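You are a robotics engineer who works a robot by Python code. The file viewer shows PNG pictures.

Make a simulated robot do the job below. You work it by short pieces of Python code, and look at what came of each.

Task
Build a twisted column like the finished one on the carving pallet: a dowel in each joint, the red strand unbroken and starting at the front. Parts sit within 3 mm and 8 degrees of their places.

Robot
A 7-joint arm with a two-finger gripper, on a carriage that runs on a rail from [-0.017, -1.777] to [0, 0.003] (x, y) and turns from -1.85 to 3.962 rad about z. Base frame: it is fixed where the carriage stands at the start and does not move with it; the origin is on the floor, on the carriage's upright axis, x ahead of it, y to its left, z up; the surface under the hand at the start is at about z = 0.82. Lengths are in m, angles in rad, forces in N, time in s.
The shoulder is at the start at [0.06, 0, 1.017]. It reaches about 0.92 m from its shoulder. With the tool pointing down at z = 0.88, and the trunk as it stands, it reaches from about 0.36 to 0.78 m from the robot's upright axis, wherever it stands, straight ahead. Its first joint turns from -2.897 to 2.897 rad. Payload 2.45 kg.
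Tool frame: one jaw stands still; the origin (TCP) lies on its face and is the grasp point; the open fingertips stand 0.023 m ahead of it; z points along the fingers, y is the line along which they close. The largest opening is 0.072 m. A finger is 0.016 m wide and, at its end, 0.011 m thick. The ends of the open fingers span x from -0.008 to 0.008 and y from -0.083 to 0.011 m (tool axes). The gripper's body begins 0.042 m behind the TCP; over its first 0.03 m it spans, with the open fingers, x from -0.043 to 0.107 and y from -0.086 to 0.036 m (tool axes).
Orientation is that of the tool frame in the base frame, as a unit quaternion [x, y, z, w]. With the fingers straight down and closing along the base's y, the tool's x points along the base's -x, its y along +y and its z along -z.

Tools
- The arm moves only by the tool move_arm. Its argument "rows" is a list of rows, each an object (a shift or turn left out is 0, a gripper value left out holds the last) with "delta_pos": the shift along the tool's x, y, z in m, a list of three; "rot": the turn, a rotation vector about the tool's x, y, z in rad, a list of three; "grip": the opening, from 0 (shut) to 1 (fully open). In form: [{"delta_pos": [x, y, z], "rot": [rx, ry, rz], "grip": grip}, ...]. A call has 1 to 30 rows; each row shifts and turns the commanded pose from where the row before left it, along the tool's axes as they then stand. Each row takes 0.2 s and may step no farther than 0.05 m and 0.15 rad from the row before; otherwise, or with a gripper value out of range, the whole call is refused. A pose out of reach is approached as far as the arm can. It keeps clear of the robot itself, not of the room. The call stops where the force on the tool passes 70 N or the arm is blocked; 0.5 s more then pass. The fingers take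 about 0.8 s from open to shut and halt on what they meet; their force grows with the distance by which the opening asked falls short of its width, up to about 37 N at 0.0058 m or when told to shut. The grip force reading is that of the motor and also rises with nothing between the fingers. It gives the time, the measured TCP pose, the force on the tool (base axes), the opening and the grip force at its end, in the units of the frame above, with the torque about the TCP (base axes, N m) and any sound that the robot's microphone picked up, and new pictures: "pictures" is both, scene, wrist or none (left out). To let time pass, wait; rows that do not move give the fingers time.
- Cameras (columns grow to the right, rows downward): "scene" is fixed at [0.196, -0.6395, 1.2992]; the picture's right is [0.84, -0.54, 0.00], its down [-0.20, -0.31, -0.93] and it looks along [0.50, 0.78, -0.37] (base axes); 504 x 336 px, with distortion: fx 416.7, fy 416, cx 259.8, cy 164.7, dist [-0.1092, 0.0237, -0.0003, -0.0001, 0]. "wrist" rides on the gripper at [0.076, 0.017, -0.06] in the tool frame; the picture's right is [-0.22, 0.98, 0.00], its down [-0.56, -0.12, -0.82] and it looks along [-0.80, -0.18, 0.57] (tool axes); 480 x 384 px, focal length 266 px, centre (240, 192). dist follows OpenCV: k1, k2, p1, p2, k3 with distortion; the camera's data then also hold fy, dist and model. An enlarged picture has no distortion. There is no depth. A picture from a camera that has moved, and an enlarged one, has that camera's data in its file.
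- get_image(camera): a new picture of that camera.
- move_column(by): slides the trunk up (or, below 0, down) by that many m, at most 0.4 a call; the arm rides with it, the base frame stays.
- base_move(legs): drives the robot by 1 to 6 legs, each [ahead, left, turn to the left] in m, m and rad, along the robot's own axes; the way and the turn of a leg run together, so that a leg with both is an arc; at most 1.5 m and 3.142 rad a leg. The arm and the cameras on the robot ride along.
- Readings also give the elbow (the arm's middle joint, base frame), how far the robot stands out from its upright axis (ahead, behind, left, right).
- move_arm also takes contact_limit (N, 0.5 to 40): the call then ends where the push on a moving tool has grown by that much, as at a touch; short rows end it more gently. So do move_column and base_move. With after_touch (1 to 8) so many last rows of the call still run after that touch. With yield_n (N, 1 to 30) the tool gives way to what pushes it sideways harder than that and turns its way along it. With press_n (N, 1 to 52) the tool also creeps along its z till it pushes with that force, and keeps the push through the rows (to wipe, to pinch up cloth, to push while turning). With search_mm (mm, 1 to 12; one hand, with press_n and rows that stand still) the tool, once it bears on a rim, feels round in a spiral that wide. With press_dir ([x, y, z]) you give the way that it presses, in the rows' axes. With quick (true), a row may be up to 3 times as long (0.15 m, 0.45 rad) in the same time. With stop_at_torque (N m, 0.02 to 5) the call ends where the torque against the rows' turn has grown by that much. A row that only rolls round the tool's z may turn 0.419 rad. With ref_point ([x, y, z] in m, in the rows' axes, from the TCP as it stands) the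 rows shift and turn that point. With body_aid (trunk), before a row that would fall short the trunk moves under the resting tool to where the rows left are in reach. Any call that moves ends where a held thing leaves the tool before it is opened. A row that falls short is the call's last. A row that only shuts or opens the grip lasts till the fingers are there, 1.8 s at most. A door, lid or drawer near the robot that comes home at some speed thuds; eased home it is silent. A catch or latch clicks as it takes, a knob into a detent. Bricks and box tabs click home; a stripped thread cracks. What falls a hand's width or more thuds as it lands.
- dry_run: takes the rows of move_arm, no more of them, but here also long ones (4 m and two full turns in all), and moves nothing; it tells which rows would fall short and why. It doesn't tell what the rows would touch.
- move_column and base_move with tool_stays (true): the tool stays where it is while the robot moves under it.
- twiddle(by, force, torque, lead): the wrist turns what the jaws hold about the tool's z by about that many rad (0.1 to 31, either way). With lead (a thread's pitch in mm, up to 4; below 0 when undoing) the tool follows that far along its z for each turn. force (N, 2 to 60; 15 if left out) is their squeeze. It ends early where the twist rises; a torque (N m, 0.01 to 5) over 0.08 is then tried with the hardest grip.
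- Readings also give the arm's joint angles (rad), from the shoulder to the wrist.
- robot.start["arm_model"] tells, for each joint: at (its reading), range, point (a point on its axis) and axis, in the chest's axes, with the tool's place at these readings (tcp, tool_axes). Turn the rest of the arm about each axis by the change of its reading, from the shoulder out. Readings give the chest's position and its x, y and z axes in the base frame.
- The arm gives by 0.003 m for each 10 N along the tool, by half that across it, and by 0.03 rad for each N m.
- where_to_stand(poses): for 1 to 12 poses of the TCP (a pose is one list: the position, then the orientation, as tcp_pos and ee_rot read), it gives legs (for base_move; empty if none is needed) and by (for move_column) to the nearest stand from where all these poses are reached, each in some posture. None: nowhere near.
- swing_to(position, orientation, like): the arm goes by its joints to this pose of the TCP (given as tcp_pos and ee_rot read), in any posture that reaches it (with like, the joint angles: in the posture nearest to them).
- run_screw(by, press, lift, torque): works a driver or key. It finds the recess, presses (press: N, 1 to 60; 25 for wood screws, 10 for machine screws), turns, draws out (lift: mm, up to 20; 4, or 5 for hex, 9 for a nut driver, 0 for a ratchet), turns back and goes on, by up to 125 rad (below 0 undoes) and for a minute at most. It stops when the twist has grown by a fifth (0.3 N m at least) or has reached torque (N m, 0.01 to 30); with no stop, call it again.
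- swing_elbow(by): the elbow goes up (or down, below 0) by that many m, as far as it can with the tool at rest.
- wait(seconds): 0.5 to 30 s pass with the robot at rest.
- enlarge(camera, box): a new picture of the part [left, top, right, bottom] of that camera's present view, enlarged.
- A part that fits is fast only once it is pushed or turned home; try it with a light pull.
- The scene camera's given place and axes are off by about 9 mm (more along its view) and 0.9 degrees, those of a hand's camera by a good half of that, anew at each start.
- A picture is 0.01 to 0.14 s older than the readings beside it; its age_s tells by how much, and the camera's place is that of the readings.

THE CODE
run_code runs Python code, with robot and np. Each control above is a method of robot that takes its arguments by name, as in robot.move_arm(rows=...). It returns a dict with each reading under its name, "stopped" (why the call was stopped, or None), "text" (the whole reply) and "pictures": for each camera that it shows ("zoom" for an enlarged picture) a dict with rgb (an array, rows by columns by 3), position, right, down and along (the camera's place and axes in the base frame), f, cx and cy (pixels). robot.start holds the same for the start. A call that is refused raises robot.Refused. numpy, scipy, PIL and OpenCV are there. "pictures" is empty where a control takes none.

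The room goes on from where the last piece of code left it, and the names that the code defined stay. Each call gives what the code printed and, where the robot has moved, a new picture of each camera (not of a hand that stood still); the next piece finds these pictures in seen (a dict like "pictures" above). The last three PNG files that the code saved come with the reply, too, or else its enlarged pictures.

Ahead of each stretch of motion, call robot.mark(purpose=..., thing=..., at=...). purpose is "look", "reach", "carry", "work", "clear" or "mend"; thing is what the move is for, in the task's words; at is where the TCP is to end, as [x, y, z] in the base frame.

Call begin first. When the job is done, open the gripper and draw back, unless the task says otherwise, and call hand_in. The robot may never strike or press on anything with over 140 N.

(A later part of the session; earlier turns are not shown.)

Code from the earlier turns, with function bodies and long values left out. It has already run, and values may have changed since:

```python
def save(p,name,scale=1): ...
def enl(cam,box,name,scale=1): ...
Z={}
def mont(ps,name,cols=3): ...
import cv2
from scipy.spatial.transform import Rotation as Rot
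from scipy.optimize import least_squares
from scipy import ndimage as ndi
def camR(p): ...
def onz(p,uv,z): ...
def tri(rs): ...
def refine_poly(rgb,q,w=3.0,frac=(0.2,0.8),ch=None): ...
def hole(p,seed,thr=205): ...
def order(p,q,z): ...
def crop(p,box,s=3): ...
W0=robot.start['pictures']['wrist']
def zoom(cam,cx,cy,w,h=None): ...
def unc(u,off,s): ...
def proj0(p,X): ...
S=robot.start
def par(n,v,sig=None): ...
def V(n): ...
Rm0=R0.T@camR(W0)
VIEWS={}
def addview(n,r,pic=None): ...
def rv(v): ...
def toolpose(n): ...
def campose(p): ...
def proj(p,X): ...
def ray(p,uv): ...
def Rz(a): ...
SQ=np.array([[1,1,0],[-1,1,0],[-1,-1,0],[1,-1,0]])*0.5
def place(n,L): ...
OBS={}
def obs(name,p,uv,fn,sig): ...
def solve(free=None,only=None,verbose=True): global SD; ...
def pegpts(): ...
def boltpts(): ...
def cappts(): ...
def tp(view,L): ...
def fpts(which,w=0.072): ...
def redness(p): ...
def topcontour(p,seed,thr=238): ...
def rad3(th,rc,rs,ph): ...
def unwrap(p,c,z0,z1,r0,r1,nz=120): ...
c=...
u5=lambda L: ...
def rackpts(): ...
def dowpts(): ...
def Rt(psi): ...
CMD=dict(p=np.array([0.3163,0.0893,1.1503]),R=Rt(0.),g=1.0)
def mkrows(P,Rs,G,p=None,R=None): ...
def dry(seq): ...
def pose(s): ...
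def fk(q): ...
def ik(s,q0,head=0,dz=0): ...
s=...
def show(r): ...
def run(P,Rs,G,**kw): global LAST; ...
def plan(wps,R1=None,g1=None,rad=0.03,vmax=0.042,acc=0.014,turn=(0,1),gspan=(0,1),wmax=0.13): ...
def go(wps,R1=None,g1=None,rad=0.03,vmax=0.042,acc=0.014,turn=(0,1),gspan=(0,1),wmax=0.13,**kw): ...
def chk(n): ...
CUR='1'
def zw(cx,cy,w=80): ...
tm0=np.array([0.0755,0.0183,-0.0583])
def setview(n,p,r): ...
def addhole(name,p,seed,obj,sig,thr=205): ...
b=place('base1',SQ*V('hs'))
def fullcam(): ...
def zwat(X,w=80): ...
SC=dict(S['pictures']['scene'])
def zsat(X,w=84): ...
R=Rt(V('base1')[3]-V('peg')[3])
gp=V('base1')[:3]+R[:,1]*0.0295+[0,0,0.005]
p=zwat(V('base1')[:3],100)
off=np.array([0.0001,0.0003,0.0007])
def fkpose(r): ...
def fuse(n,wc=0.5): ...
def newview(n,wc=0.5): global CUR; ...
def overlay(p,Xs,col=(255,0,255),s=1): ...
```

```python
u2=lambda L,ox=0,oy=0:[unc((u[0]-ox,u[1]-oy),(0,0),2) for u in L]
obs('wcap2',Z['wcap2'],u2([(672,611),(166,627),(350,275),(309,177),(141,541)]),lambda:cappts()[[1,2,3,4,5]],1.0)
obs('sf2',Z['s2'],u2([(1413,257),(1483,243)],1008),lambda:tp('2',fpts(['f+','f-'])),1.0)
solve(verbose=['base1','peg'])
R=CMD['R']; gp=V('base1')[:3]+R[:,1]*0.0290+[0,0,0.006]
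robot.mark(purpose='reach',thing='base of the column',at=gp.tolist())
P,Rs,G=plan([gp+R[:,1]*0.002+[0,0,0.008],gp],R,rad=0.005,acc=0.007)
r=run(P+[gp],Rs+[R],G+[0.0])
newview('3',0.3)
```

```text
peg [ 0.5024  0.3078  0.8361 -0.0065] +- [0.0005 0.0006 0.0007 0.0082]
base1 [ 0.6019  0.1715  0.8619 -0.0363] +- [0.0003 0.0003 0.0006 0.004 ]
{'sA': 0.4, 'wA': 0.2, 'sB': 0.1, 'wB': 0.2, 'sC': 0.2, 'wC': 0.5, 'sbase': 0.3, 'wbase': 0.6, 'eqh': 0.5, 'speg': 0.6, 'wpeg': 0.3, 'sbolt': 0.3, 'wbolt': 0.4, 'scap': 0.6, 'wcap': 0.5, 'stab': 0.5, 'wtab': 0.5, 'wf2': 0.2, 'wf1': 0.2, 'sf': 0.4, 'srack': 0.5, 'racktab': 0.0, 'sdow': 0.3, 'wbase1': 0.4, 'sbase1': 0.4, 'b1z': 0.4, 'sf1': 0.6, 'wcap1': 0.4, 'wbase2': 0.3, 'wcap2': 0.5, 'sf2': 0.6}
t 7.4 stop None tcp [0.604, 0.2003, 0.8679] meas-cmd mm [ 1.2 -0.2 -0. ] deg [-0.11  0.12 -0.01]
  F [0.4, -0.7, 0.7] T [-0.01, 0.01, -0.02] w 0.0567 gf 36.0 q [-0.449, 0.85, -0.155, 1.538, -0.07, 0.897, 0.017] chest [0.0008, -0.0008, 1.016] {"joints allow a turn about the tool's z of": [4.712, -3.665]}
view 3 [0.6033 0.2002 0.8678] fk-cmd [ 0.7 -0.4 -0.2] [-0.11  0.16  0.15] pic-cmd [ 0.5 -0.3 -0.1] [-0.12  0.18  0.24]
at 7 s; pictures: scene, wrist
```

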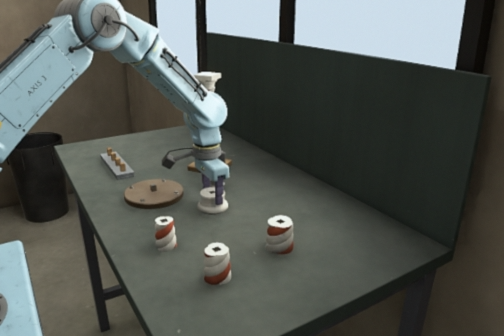

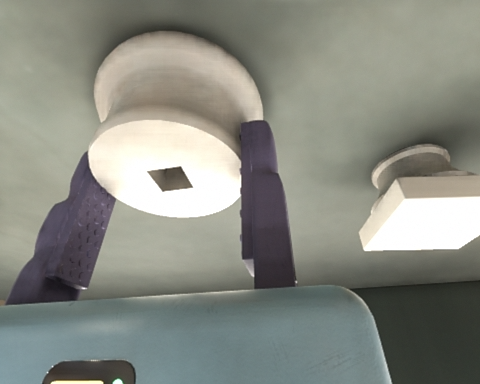

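```python
def inhand(Xguess,ztool=None,w=90,thr=190,seed=(240,192)):
    """centre and yaw (tool frame) of the top socket of the held part"""
    t,R=toolpose(CUR); p=zwat(Xguess,w); q=hole(p,seed,thr)
    c0=R.T@(np.array(Xguess)-t)
    P=np.array([R.T@(onz(p,u,Xguess[2])-t) for u in q]); c=P.mean(0); a=np.arctan2(*(P-c)[:,1::-1].T)%(2*np.pi); i=np.argsort(a); q=q[i]; y0=a.mean()-np.pi
    def f(x,fixz):
        L=(SQ*V('hs'))@Rz(x[3]).T+x[:3]; return np.r_[(proj(p,L@R.T+t)-q).ravel(),(x[2]-c0[2])*(1e5 if fixz else 0)]
    a1=least_squares(f,np.r_[c,y0],args=(True,),x_scale=1e-3); a2=least_squares(f,np.r_[c,y0],args=(False,),x_scale=1e-3)
    def f6(x):
        L=(SQ*V('hs'))@Rz(x[3]).T@rv([x[4],x[5],0]).T+x[:3]; return (proj(p,L@R.T+t)-q).ravel()
    a3=least_squares(f6,np.r_[a2.x,0,0],x_scale=1e-3)
    for nm,s in (('z fixed',a1),('z free',a2),('6dof',a3)): print(' inhand',nm,(s.x[:3]*1000).round(2),np.degrees(s.x[3:]).round(2),'rms',np.sqrt(2*s.cost/8).round(2))
    print(' px',(q-[p['cx'],p['cy']]).round(1).tolist())
    return a1.x,p
hb,p=inhand(V('base1')[:3])
def tool_for(h,Xtop,yaw_obj,near):
    """tool pose that puts in-hand socket h at Xtop with world yaw yaw_obj (mod 90), tool yaw nearest to near"""
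    psi=yaw_obj+h[3]; psi+=np.round((near-psi)/(np.pi/2))*np.pi/2
    R=Rt(psi); return np.array(Xtop)-R@h[:3],R,psi
TAB=V('A')[2]-0.06; HB=V('base1')[2]-TAB; print('table',TAB,'base height',HB)
YAW=-0.007
tgt,R,psi=tool_for(hb,V('peg')[:3]+[0,0,HB],YAW,0); print(tgt,psi)
robot.mark(purpose='carry',thing='base of the column',at=tgt.tolist())
r=go([CMD['p']+[0,0,0.075],tgt+[0,0,0.06],tgt+[0,0,0.03]],R,rad=[0.04,0.025],vmax=0.036)
newview('4')
t,Rr=toolpose(CUR); hb2,p=inhand(t+Rr@hb[:3])
def circ(c,r,n=36): a=np.linspace(0,2*np.pi,n,endpoint=False); return np.array(c)+np.c_[r*np.cos(a),r*np.sin(a),0*a]
s=zsat(V('peg')[:3]+[0,0,0.04]); c=t+Rr@hb2[:3]
mont([overlay(s,np.r_[pegpts(),circ(c,0.028),circ(c-[0,0,HB-0.006],0.035),tp(CUR,fpts(['f+','f-']))],s=3)],'a.png',1)
```

```text
inhand z fixed [  0.64 -28.67   5.87] [0.48] rms 0.29
 inhand z free [  0.87 -28.53   5.66] [0.48] rms 0.13
 inhand 6dof [  0.85 -28.54   5.68] [ 0.44 -0.09 -0.11] rms 0.07
 px [[-315.3, -138.8], [-246.2, -22.5], [-414.2, -0.7], [-500.6, -112.2]]
table 0.8202672898901904 base height 0.041670572157802566
[0.503  0.3364 0.8837] 0.0014375616321937778
t 9.8 stop None tcp [0.5031, 0.3362, 0.9144] meas-cmd mm [ 0.1 -0.2  0.7] deg [ 0.23  0.   -0.2 ]
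  F [-0.1, 0.4, -2.1] T [0.06, 0.0, 0.0] w 0.0567 gf 36.8 q [-0.771, 0.731, -0.187, 1.625, -0.07, 0.934, 0.26] chest [0.0009, -0.0007, 1.0159] {"joints allow a turn about the tool's z of": [4.538, -3.84]}
view 4 [0.5026 0.3363 0.914 ] fk-cmd [-0.7 -0.4  0.6] [ 0.15  0.02 -0.07] pic-cmd [-1.6 -1.1  0.9] [ 0.09 -0.1   0.12]
Traceback (most recent call last):
  File "code18", line 27, in <module>
    t,Rr=toolpose(CUR); hb2,p=inhand(t+Rr@hb[:3])
                              ~~~~~~^^^^^^^^^^^^^
  File "code18", line 9, in inhand
    a1=least_squares(f,np.r_[c,y0],args=(True,),x_scale=1e-3); a2=least_squares(f,np.r_[c,y0],args=(False,),x_scale=1e-3)
  File "code18", line 8, in f
    L=(SQ*V('hs'))@Rz(x[3]).T+x[:3]; return np.r_[(proj(p,L@R.T+t)-q).ravel(),(x[2]-c0[2])*(1e5 if fixz else 0)]
                                                   ~~~~~~~~~~~~~~~^~
ValueError: operands could not be broadcast together with shapes (4,2) (6,2)
at 10 s; pictures: scene, wrist, 056_zoom.png, 059_zoom.png
```

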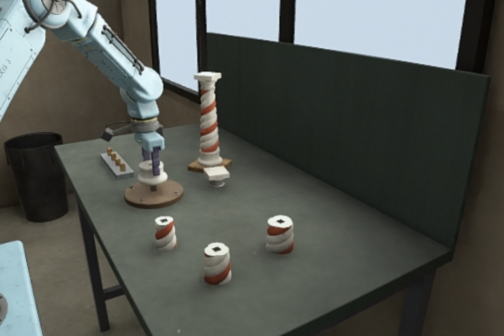

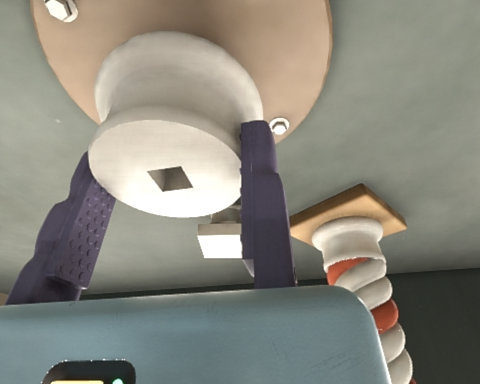

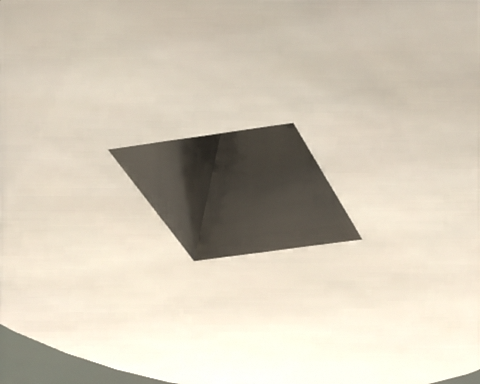

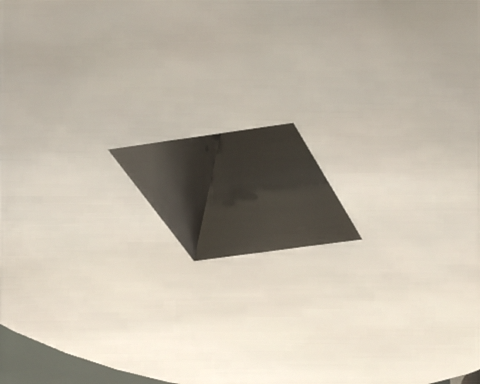

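```python
def hole(p,seed,thr=None):
    g=np.asarray(p['rgb']).astype(float).mean(2); sx,sy=int(seed[0]),int(seed[1])
    g0=np.median(g[sy-3:sy+4,sx-3:sx+4]); cand=[]
    gs=ndi.gaussian_filter(g,0.7)
    ths=np.arange(g0+8,245,4); areas=[];ms=[]
    for th in ths:
        lab,_=ndi.label(gs<th); m=(lab==lab[sy,sx])&(lab>0); areas.append(max(m.sum(),1)); ms.append(m)
    areas=np.array(areas,float); gr=np.log(areas[4:]/areas[:-4]); gr[(areas[4:]>0.4*g.size)|(areas[:-4]<60)]=9
    m=ms[int(np.argmin(gr))+2].astype(np.uint8)
    c=cv2.convexHull(max(cv2.findContours(m,cv2.RETR_EXTERNAL,cv2.CHAIN_APPROX_NONE)[0],key=len))
    for e in np.linspace(1,20,60):
        q=cv2.approxPolyDP(c,e,True)
        if len(q)<=4: break
    q=refine_poly(p['rgb'],q[:,0].astype(float)); return refine_poly(p['rgb'],q,2.5)
t,Rr=toolpose(CUR); hb2,p=inhand(t+Rr@hb[:3])
def circ(c,r,n=36): a=np.linspace(0,2*np.pi,n,endpoint=False); return np.array(c)+np.c_[r*np.cos(a),r*np.sin(a),0*a]
s=zsat(V('peg')[:3]+[0,0,0.04]); c=t+Rr@hb2[:3]; Z['s4']=s
mont([overlay(s,np.r_[pegpts(),circ(c,0.028),circ(c-[0,0,HB-0.006],0.035),tp(CUR,fpts(['f+','f-']))],s=3)],'a.png',1)
Z['wb40']=zwat(boltpts()[1]); Z['wb41']=zwat(boltpts()[3]); Z['wcap4']=zwat(V('cap')[:3])
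mont([overlay(Z['wb40'],boltpts()),overlay(Z['wb41'],boltpts()),overlay(Z['wcap4'],cappts())],'b.png')
```

```text
inhand z fixed [  0.64 -28.66   5.87] [0.5] rms 0.31
 inhand z free [  0.87 -28.52   5.66] [0.5] rms 0.17
 inhand 6dof [  0.87 -28.53   5.66] [ 0.45 -0.12 -0.09] rms 0.11
 px [[-315.2, -138.7], [-246.2, -22.6], [-414.2, -0.7], [-500.6, -112.3]]
at 10 s; pictures: a.png, b.png
```

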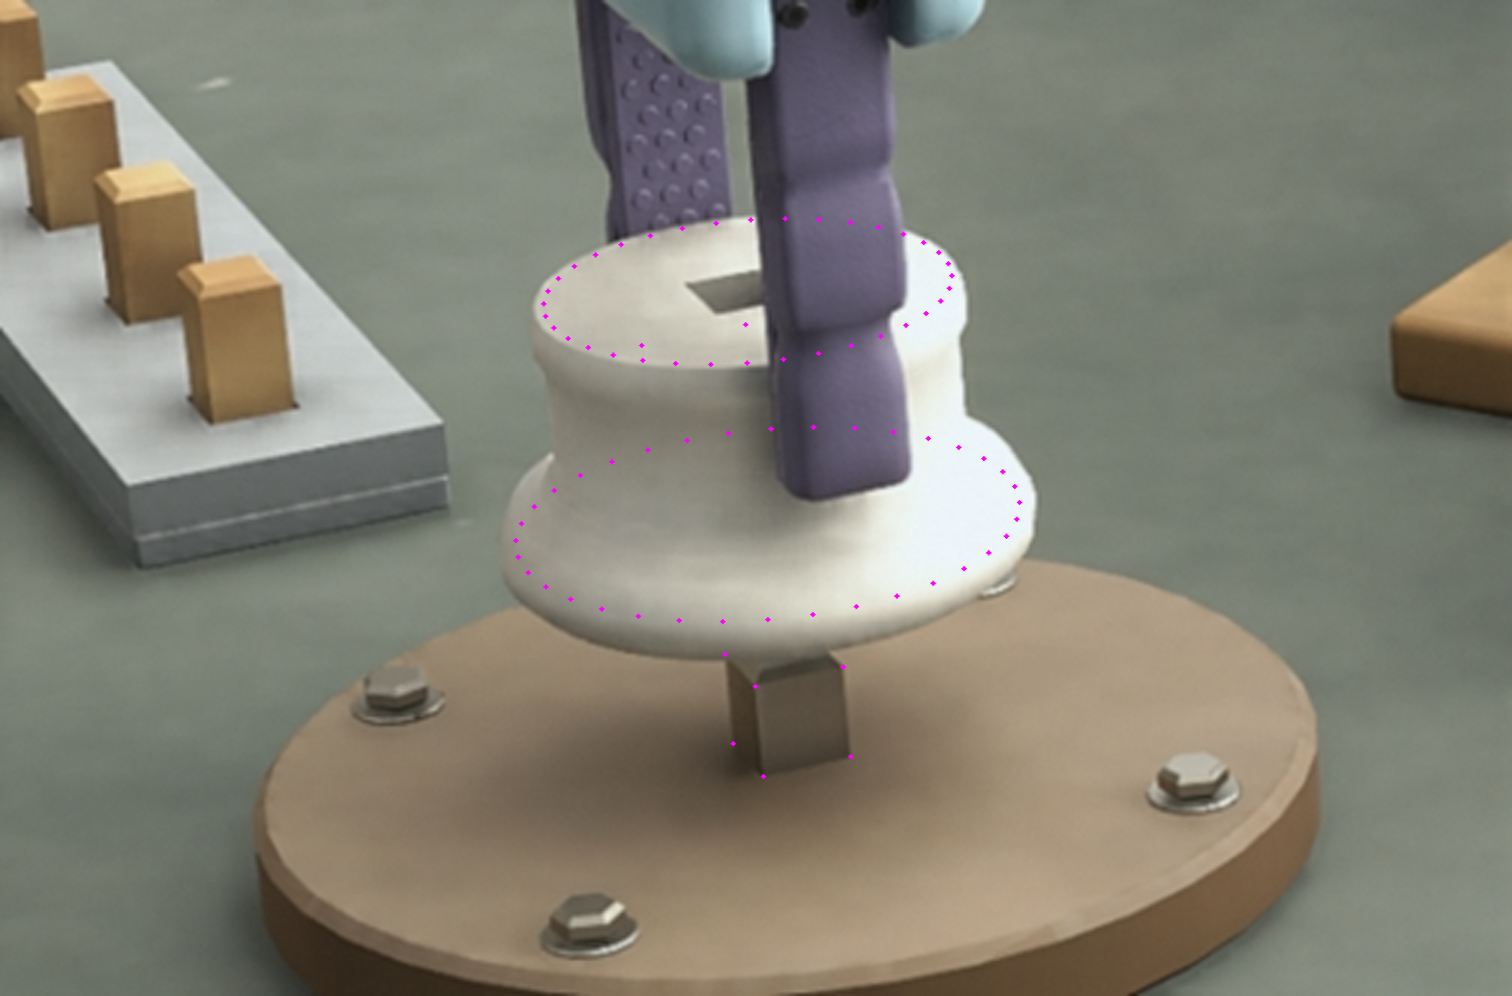

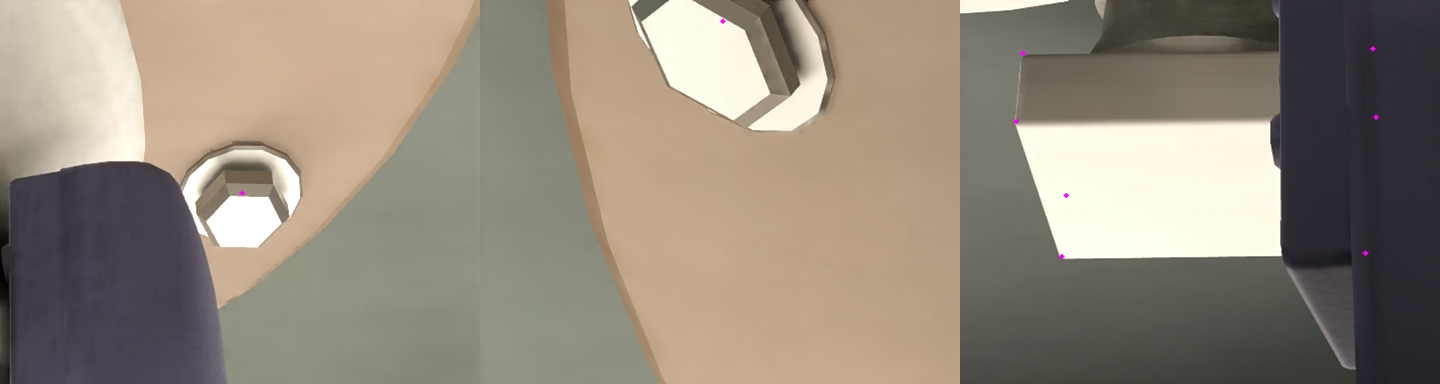

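```python
def resync(r):
    tf,Rf=fkpose(r); print('  fk',tf,'fk-cmd',((tf-CMD['p'])*1000).round(1),np.degrees(Rot.from_matrix(Rf@CMD['R'].T).as_rotvec()).round(2))
    if r['stopped']: CMD['p']=np.array([CMD['p'][0],CMD['p'][1],tf[2]])
def lower(tgt,over=0.002,lim=6,step=0.005,slow=0.004):
    p0=CMD['p'].copy(); e=np.array(tgt,float); R=CMD['R']
    z=list(np.linspace(p0[2],e[2]+slow,int(np.ceil((p0[2]-e[2]-slow)/step))+1)[1:])+list(np.linspace(e[2]+slow,e[2]-over,int(np.ceil((slow+over)/0.002))+1)[1:])
    P=[np.array([e[0],e[1],zz]) for zz in z]
    r=run(P,[R]*len(P),[None]*len(P),contact_limit=lim); resync(r); print('  above goal mm',round((fkpose(r)[0][2]-e[2])*1000,1)); return r
robot.mark(purpose='carry',thing='base of the column',at=tgt.tolist())
r=lower(tgt)
```

```text
t 12.4 stop stopped in row 9: the force on the tool changed by as much as was asked; the commanded pose now lies on the row's line, as far along as the tool got tcp [0.5027, 0.336, 0.8844] meas-cmd mm [-0.3 -0.4  2.7] deg [-0.11  0.23 -0.08]
  F [0.7, 0.2, 0.1] T [0.03, 0.01, 0.01] w 0.0567 gf 36.9 q [-0.764, 0.78, -0.176, 1.634, -0.044, 0.869, 0.272] chest [0.0008, -0.0007, 1.0158] {"joints allow a turn about the tool's z of": [4.538, -4.014], 'stopped in row 9': "the force on the tool changed by as much as was asked; the commanded pose now lies on the row's line, as far along as the tool got"}
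  fk [0.5028 0.3364 0.8845] fk-cmd [-0.2  0.   2.8] [-0.02  0.15  0.03]
  above goal mm 0.8
at 12 s; pictures: scene, wrist
```

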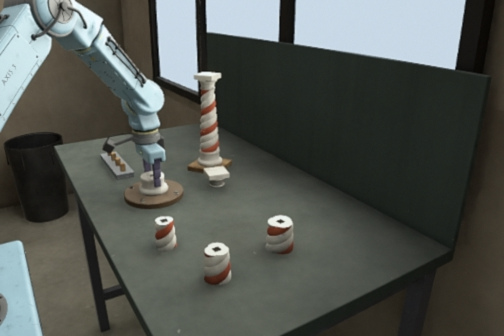

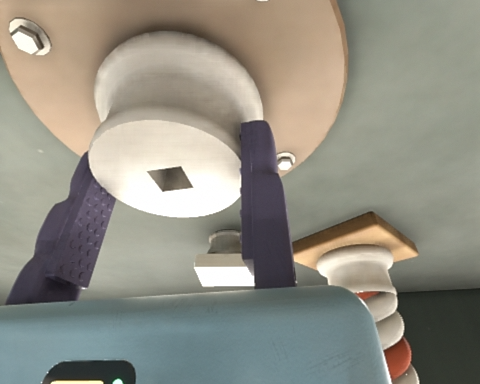

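```python
newview('5',0.3); t,Rr=toolpose('5'); par('J0',np.r_[t+Rr@hb2[:3],YAW]); print(V('J0'))
def dowel_top(i): return place('rack',[0,(i-1.5)*V('dow')[2],V('dow')[1]+0.0015])[0]
def release(g,back=0.003):
    p=CMD['p'].copy(); R=CMD['R']; return run([p,p+R[:,1]*back+[0,0,0.001]],[R,R],[g,None])
robot.mark(purpose='clear',thing='base of the column',at=(CMD['p']+[0,0.003,0.001]).tolist())
release(0.9)
R=Rt(YAW); d=dowel_top(0); gp=d+R[:,1]*0.007+[0,0,0.011]
robot.mark(purpose='reach',thing='first dowel',at=gp.tolist())
hov=gp+R[:,1]*0.003+[0,0,0.032]
r=go([CMD['p']+[0,0.002,0.055],hov+[0,0,0.03],hov],R,g1=0.36,gspan=(0.45,1),rad=[0.03,0.025],vmax=0.036)
newview('6')
Z['wd0']=zwat(d-[0,0,0.01],100); Z['sd6']=zsat(d+[0,0,0.01])
mont([overlay(Z['wd0'],dowpts(),s=2),overlay(Z['sd6'],np.r_[dowpts(),tp(CUR,fpts(['f+','f-']))],s=2)],'a.png',2)
```

```text
view 5 [0.5028 0.3364 0.8845] fk-cmd [-0.2  0.   0. ] [-0.02  0.15  0.03] pic-cmd [-1.  -0.9 -1.1] [-0.14  0.17  0.15]
[ 0.5023  0.3078  0.8786 -0.007 ]
t 13.3 stop None tcp [0.503, 0.3392, 0.8846] meas-cmd mm [ 0.  -0.2 -0.9] deg [-0.11  0.23 -0.08]
  F [-0.7, 0.3, 0.0] T [-0.01, 0.02, 0.0] w 0.0647 gf 0.1 q [-0.768, 0.784, -0.178, 1.625, -0.047, 0.878, 0.276] chest [0.0007, -0.0007, 1.0159] {"joints allow a turn about the tool's z of": [4.363, -4.014]}
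t 15.4 stop None tcp [0.4751, 0.4921, 0.9006] meas-cmd mm [ 1.5 -0.2 -0.3] deg [ 0.23 -0.12 -0.06]
  F [-0.1, -0.4, -1.0] T [-0.02, -0.02, -0.02] w 0.0262 gf 0.1 q [-0.965, 0.946, -0.187, 1.204, -0.141, 1.178, 0.445] chest [0.0008, -0.0007, 1.0159] {"joints allow a turn about the tool's z of": [4.014, -3.84]}
view 6 [0.4742 0.4925 0.901 ] fk-cmd [1.3 0.3 0.2] [ 0.22 -0.07 -0.2 ] pic-cmd [ 0.8 -1.2  0.5] [ 0.06 -0.15  0.04]
at 15 s; pictures: scene, wrist
```

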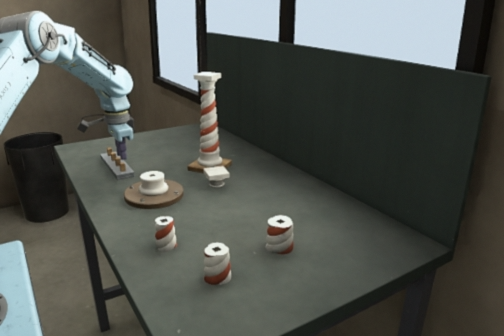

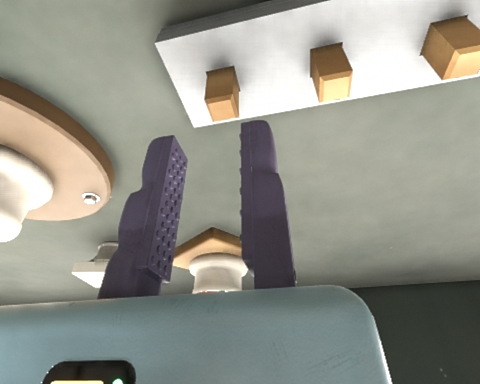

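```python
def dpts(n,s=None):
    """shoulder corners (4) and top corners (4) of dowel n; pose is the top centre"""
    s,c,ch=V('dd'); return place(n,np.r_[SQ*s-[0,0,ch],SQ*(s-2*c)])
par('dd',(0.0128,0.0015,0.0015),0.001)
for i in range(4): par('d%d'%i,np.r_[dowel_top(i),YAW])
Z['wd1']=zwat(dowel_top(1)-[0,0,0.01],100);Z['wd2']=zwat(dowel_top(2)-[0,0,0.01],100)
mont([overlay(Z['wd0'],dpts('d0'),s=2),overlay(Z['sd6'],np.r_[dpts('d0'),tp(CUR,fpts(['f+','f-']))],s=2)],'a.png',2)
mont([overlay(Z['wd1'],dpts('d1'),s=2),overlay(Z['wd2'],dpts('d2'),s=2)],'b.png',2)
Z['sJ0']=zsat(V('J0')[:3]); addhole('sJ0',Z['sJ0'],proj(Z['sJ0'],V('J0')[:3])[0],'J0',0.6)
```

```text
sJ0 centre [0.5016 0.3064 0.8786] yaw -0.54
at 15 s; pictures: b.png
```

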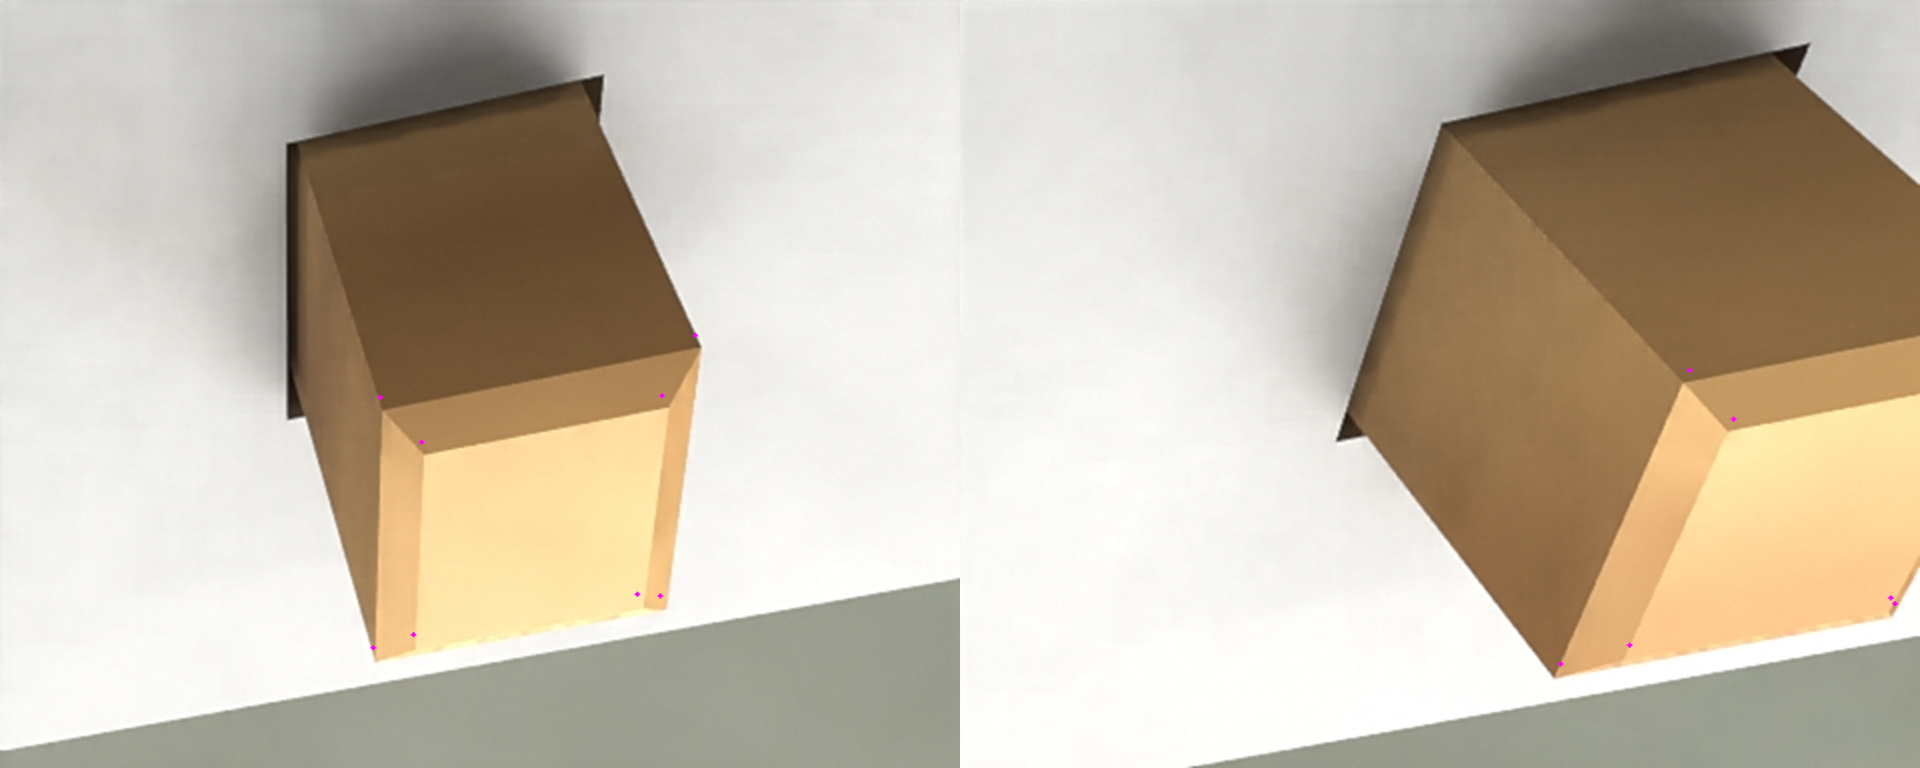

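View /workdir/runs/start0/a.png

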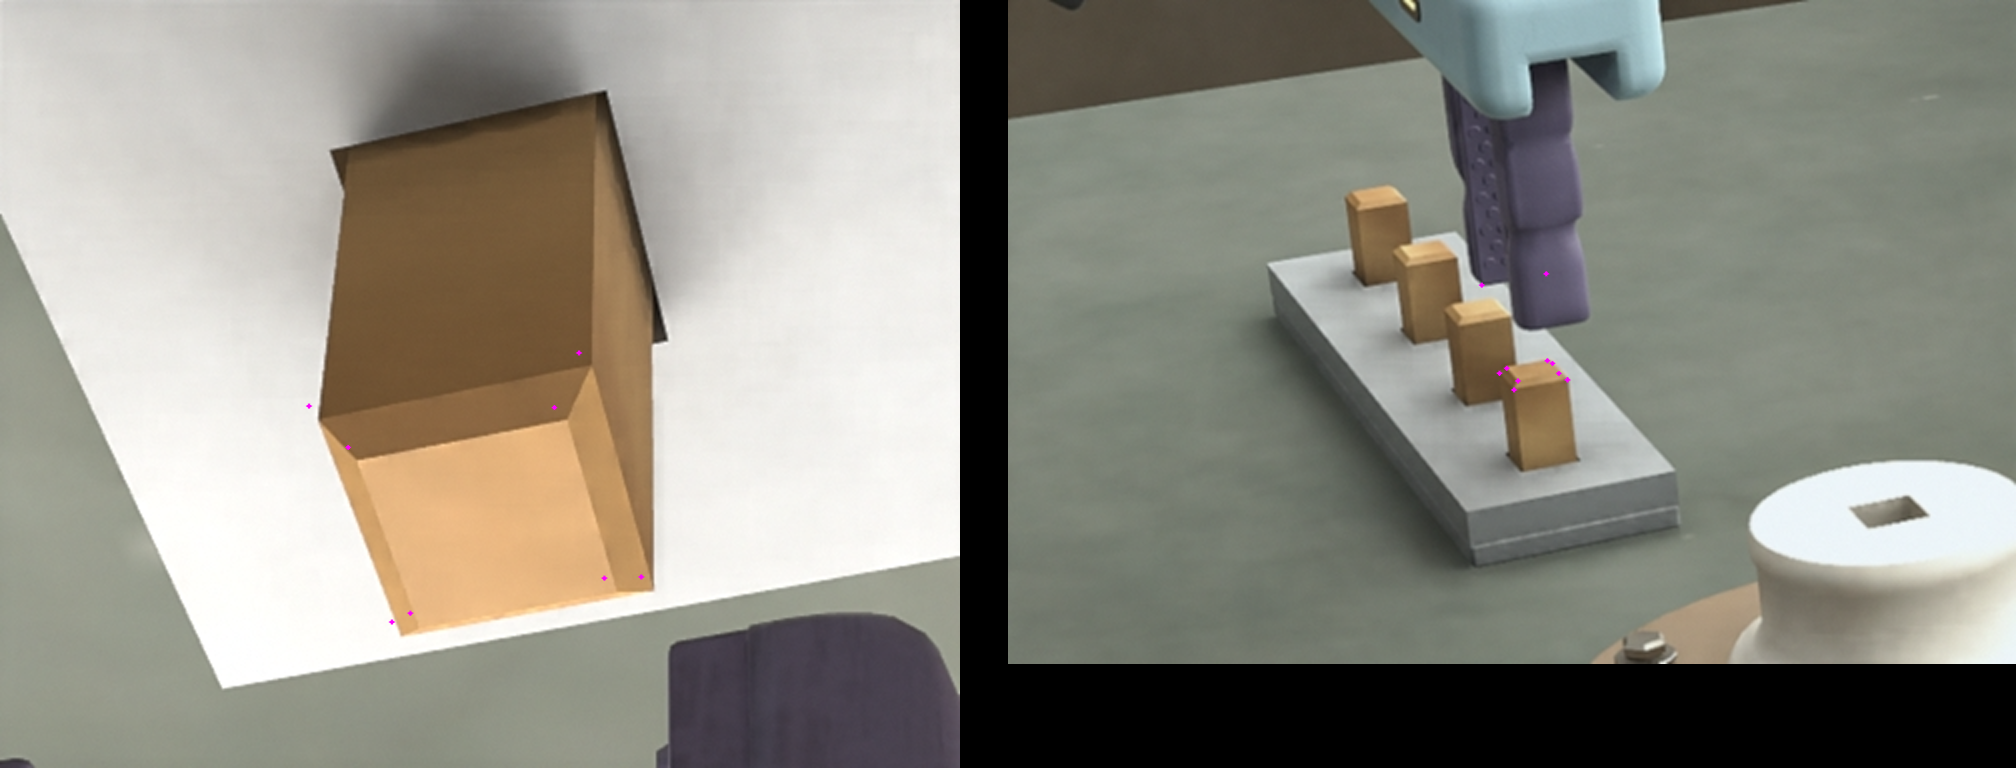

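```python
fuse('6',0.3)
def dpts_r(i):
    s=V('dow')[0]; _,c,ch=V('dd'); o=np.array([0,(i-1.5)*V('dow')[2],V('dow')[1]])
    return place('rack',np.r_[SQ*s,SQ*(s-2*c)+[0,0,ch]]+o)
obs('wd0',Z['wd0'],u2([(654,590),(401,636),(318,419),(592,365),(358,460),(567,420)]),lambda:dpts_r(0)[[0,3,2,1,6,5]],0.8)
obs('wd1',Z['wd1'],u2([(667,608),(375,661),(382,410),(702,346),(424,454),(669,407)]),lambda:dpts_r(1)[[0,3,2,1,6,5]],0.8)
obs('wd2',Z['wd2'],u2([(1892,616),(1555,679),(1684,383),(1729,431)],960),lambda:dpts_r(2)[[0,3,2,6]],0.8)
obs('wr6',Z['wd0'],u2([(222,689)]),lambda:rackpts()[3],0.8)
obs('sf6',Z['sd6'],u2([(1483,284)],1008),lambda:tp('6',fpts(['f+'])),1.0)
OBS['J0peg']=(lambda:np.r_[(V('J0')[:2]-V('peg')[:2])/0.0003,(V('J0')[2]-V('peg')[2]-0.042)/0.0004],1)
solve(verbose=['wc','sc','rack','dow','dd','J0','peg','v_6','hs'])
d=dowel_top(0); R=Rt(V('rack')[3]); gp=d+R[:,1]*(V('dow')[0]/2+0.0002)+[0,0,0.011]; print(d,gp)
robot.mark(purpose='reach',thing='first dowel',at=gp.tolist())
P,Rs,G=plan([gp+R[:,1]*0.002+[0,0,0.005],gp],R,rad=0.004,acc=0.007)
r=run(P,Rs,G); newview('7',0.3)
Z['wd07']=zwat(d-[0,0,0.008],110)
mont([overlay(Z['wd07'],np.r_[dpts_r(0),tp(CUR,[(0.0077,0,0.023),(0.0077,0,0.011),(-0.0077,0,0.011)])],s=2)],'a.png',1)
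```

```text
view 6 [0.4745 0.4926 0.9011] fk-cmd [1.3 0.3 0.2] [ 0.22 -0.07 -0.2 ] pic-cmd [ 0.8 -1.2  0.5] [ 0.06 -0.15  0.04]
sc [ 0.0016  0.0078  0.0053 -0.0027  0.0126 -0.01  ] +- [0.0011 0.001  0.0012 0.0009 0.001  0.001 ]
wc [-0.0036  0.0004  0.0026  0.004   0.0075 -0.0022] +- [0.0002 0.0005 0.0005 0.0013 0.0013 0.0011]
hs [0.0136] +- [0.]
peg [ 0.5027  0.3079  0.8363 -0.0077] +- [0.0003 0.0006 0.0006 0.008 ]
rack [ 0.4748  0.5576  0.8354 -0.0075] +- [0.0004 0.0005 0.0006 0.0016]
dow [0.013  0.0213 0.0498] +- [0.0001 0.0002 0.0002]
J0 [ 0.5025  0.308   0.8782 -0.0231] +- [0.0003 0.0006 0.0006 0.0176]
v_6 [-0.0001 -0.     -0.0001  0.0002  0.0001 -0.0003] +- [0.0003 0.0003 0.0003 0.0009 0.001  0.0009]
dd [0.0128 0.0015 0.0015] +- [0.001  0.     0.0001]
{'sA': 0.4, 'wA': 0.2, 'sB': 0.1, 'wB': 0.2, 'sC': 0.2, 'wC': 0.5, 'sbase': 0.3, 'wbase': 0.6, 'eqh': 0.6, 'speg': 0.5, 'wpeg': 0.3, 'sbolt': 0.3, 'wbolt': 0.4, 'scap': 0.6, 'wcap': 0.5, 'stab': 0.5, 'wtab': 0.5, 'wf2': 0.3, 'wf1': 0.3, 'sf': 0.4, 'srack': 0.6, 'racktab': 0.1, 'sdow': 0.3, 'wbase1': 0.4, 'sbase1': 0.4, 'b1z': 0.4, 'sf1': 0.5, 'wcap1': 0.3, 'wbase2': 0.3, 'wcap2': 0.4, 'sf2': 0.7, 'sJ0': 0.3, 'wd0': 0.2, 'wd1': 0.4, 'wd2': 0.4, 'wr6': 0.2, 'sf6': 1.4, 'J0peg': 0.4}
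[0.4743 0.4829 0.8582] [0.4743 0.4896 0.8692]
t 16.7 stop None tcp [0.4762, 0.4901, 0.8696] meas-cmd mm [1.9 0.5 0.4] deg [ 0.23 -0.12 -0.03]
  F [-0.1, 0.5, 0.3] T [-0.04, 0.02, -0.02] w 0.0262 gf 0.0 q [-0.958, 0.983, -0.178, 1.232, -0.113, 1.098, 0.461] chest [0.0008, -0.0008, 1.0159] {"joints allow a turn about the tool's z of": [3.84, -4.014]}
view 7 [0.4752 0.4892 0.8691] fk-cmd [ 1.2 -0.4 -0.2] [ 0.2  -0.15 -0.05] pic-cmd [ 0.2 -0.7 -0. ] [ 0.15 -0.16  0.11]
at 17 s; pictures: scene, wrist, a.png
```

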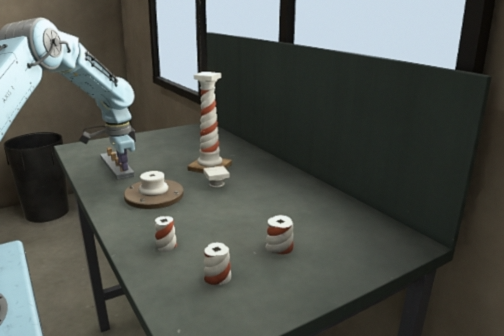

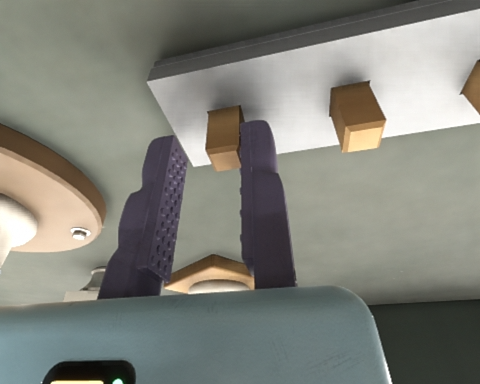

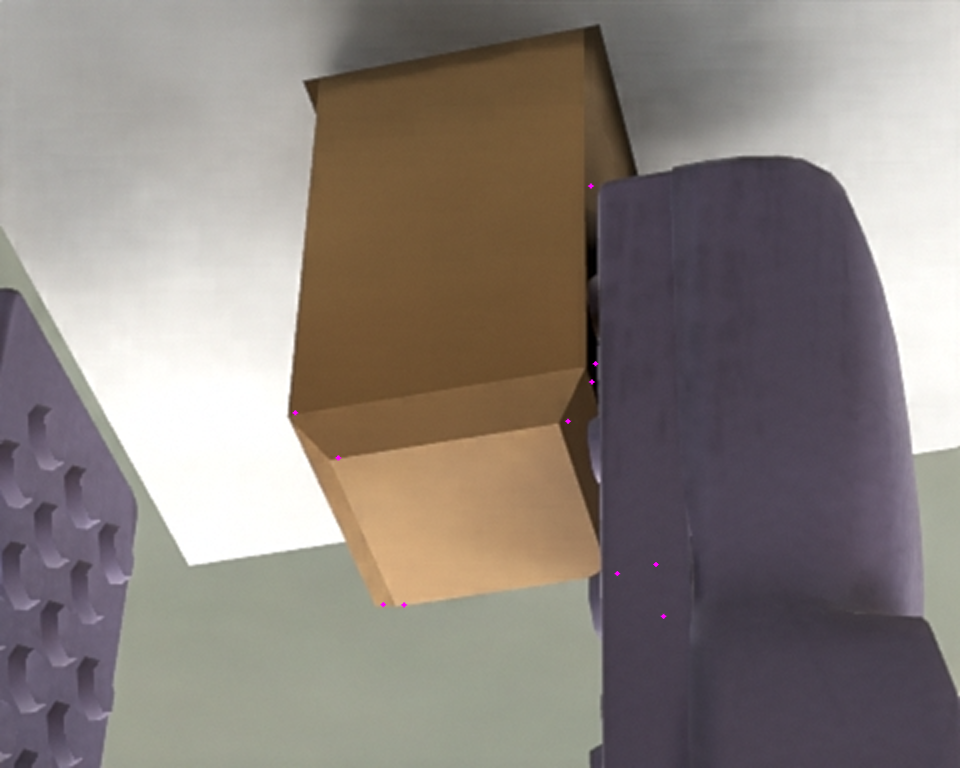

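```python
obs('wd07',Z['wd07'],u2([(375,606),(288,416),(587,367),(331,461),(560,424)]),lambda:dpts_r(0)[[3,2,1,6,5]],1.0)
obs('wr7',Z['wd07'],u2([(189,566)]),lambda:rackpts()[3],0.8)
solve(['v_7'],['wd07','wr7'])
def grip(g=0.0): return run([CMD['p']],[CMD['R']],[g])
grip()
t,Rr=toolpose('7'); hd=np.r_[Rr.T@(dowel_top(0)-t),0]; hd[1]=-0.0065; print(hd)
DL=0.032
tgt,R,psi=tool_for(hd,V('J0')[:3]+[0,0,DL-0.015],YAW,0)
robot.mark(purpose='carry',thing='first dowel',at=tgt.tolist())
r=go([CMD['p']+[0,0,0.085],tgt+[0,0,0.052],tgt+[0,0,0.027]],R,rad=[0.05,0.022],vmax=0.036,acc=0.012)
newview('8',0.3)
def dloc(h,L=None):
    L=DL if L is None else L; s=V('dow')[0]; c=0.0015
    return np.r_[SQ*(s-2*c),SQ*s+[0,0,c],SQ*s+[0,0,L-c],SQ*(s-2*c)+[0,0,L]]+h[:3]
Z['w8']=zw(228,115,160); Z['s8']=zsat(V('J0')[:3]+[0,0,0.02])
X=np.r_[tp(CUR,dloc(hd)),place('J0',SQ*V('hs'))]
mont([overlay(Z['w8'],X,s=2.5),crop(overlay(Z['s8'],X,s=4),(650,200,1350,1160),1)],'a8.png',2)
```

```text
v_7 [-0.0001  0.0003  0.     -0.0004 -0.0001 -0.0004] +- [0.0002 0.0001 0.0002 0.001  0.001  0.001 ]
{'wd07': 0.4, 'wr7': 1.3}
t 17.6 stop None tcp [0.4763, 0.4899, 0.8696] meas-cmd mm [2.  0.3 0.4] deg [-0.11  0.   -0.14]
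  F [-0.4, 0.0, 1.1] T [-0.06, 0.0, -0.01] w 0.0117 gf 36.6 q [-0.958, 0.986, -0.178, 1.227, -0.117, 1.108, 0.459] chest [0.0008, -0.0008, 1.0159] {'mean force': [-0.01, -0.16, 0.71], "joints allow a turn about the tool's z of": [3.84, -4.014]}
[ 0.0007 -0.0065  0.0109  0.    ]
t 20.2 stop None tcp [0.5039, 0.3154, 0.932] meas-cmd mm [ 0.7  0.9 -1.1] deg [-0.11  0.11 -0.17]
  F [-0.4, 0.1, -0.4] T [-0.01, 0.02, 0.01] w 0.0117 gf 37.1 q [-0.737, 0.681, -0.178, 1.66, -0.099, 0.951, 0.248] chest [0.0008, -0.0007, 1.0159] {"joints allow a turn about the tool's z of": [4.538, -3.84]}
view 8 [0.5032 0.3149 0.9324] fk-cmd [-0.   0.7 -0.9] [-0.05  0.03 -0.03] pic-cmd [ 0.4 -0.2 -0.2] [-0.11  0.04  0.14]
at 20 s; pictures: scene, wrist
```

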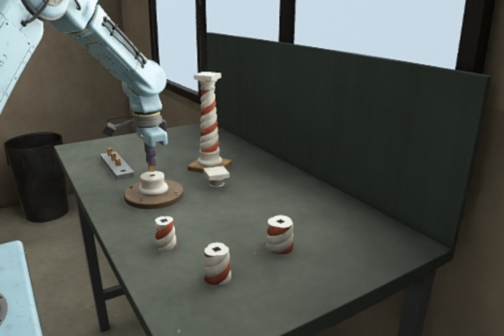

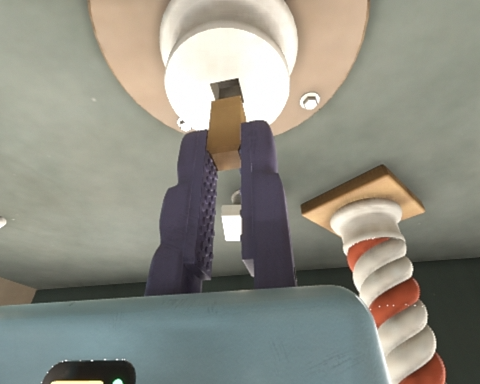

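View /workdir/runs/start0/a8.png

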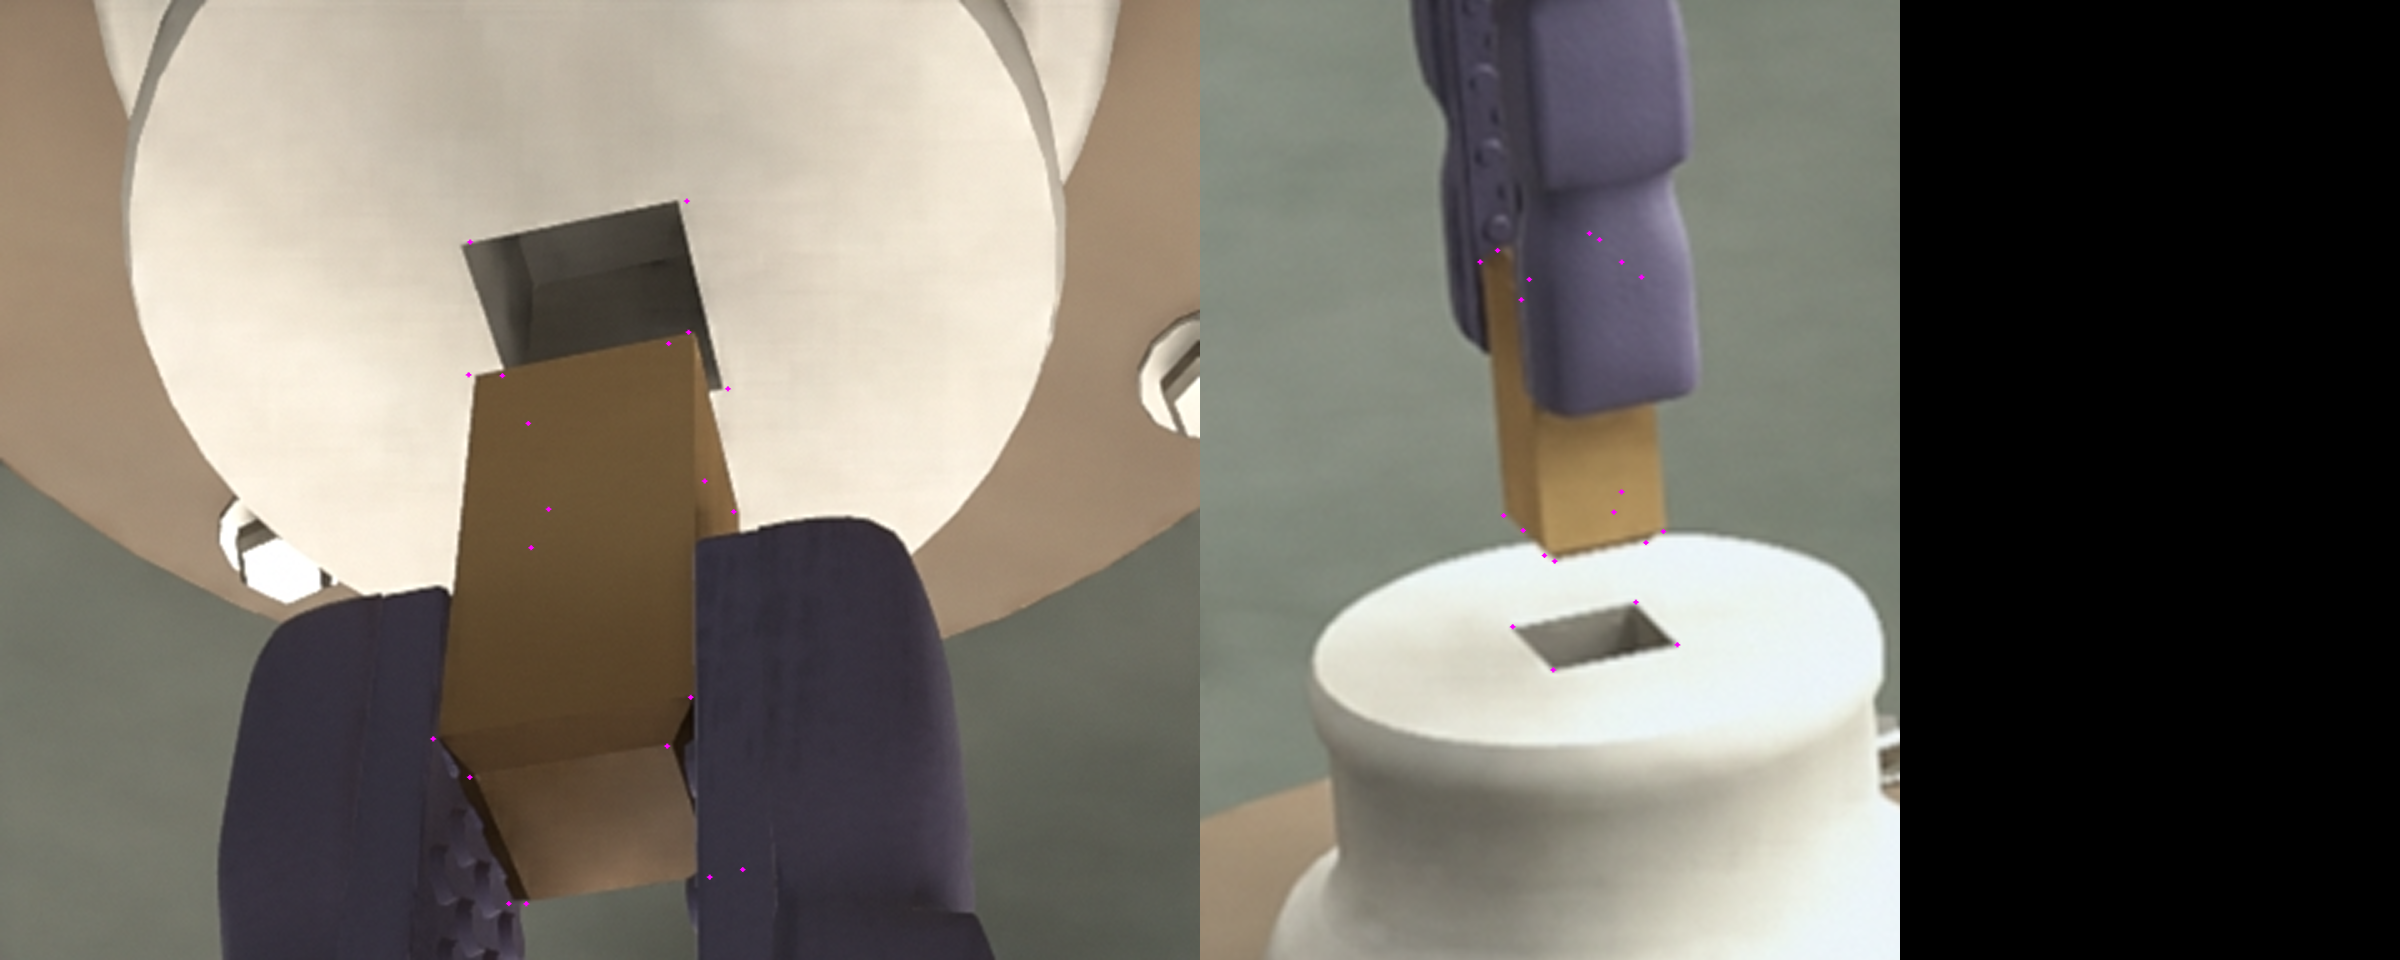

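```python
uS=lambda L,s,ox=0,oy=0:[unc((u[0]-ox,u[1]-oy),(0,0),s) for u in L]
obs('wJ0',Z['w8'],uS([(722,390),(680,201),(461,245)],2.5),lambda:place('J0',SQ*V('hs'))[:3],0.7)
solve(['v_8','J0'],['wJ0','sJ0','J0peg'])
hd[1]=-0.0062
t,Rr=toolpose('8'); err=V('J0')[:2]-(t+Rr@(hd[:3]+[0,0,DL]))[:2]; print('err',err*1000)
tgt=np.r_[CMD['p'][:2]+err*0.9,tgt[2]]
robot.mark(purpose='carry',thing='first dowel',at=tgt.tolist())
r=lower(tgt,lim=5)
```

```text
v_8 [ 0.      0.0002 -0.0001  0.0001 -0.     -0.    ] +- [0.0002 0.0002 0.0003 0.001  0.001  0.001 ]
J0 [ 0.5024  0.3078  0.8783 -0.0162] +- [0.0001 0.0002 0.0002 0.0071]
{'wJ0': 0.5, 'sJ0': 0.3, 'J0peg': 0.6}
err [-0.0591 -1.1181]
t 22.7 stop stopped in row 8: the force on the tool changed by as much as was asked; the commanded pose now lies on the row's line, as far along as the tool got tcp [0.5031, 0.3142, 0.9055] meas-cmd mm [-0.1  0.7  1.4] deg [ 0.    0.   -0.17]
  F [0.6, 0.9, -1.2] T [-0.02, 0.01, 0.0] w 0.0117 gf 37.1 q [-0.728, 0.719, -0.169, 1.682, -0.07, 0.878, 0.26] chest [0.0008, -0.0007, 1.0158] {"joints allow a turn about the tool's z of": [4.538, -4.014], 'stopped in row 8': "the force on the tool changed by as much as was asked; the commanded pose now lies on the row's line, as far along as the tool got"}
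  fk [0.5035 0.3129 0.9057] fk-cmd [ 0.3 -0.5  1.6] [-0.05 -0.06 -0.06]
  above goal mm -0.4
at 23 s; pictures: scene, wrist
```

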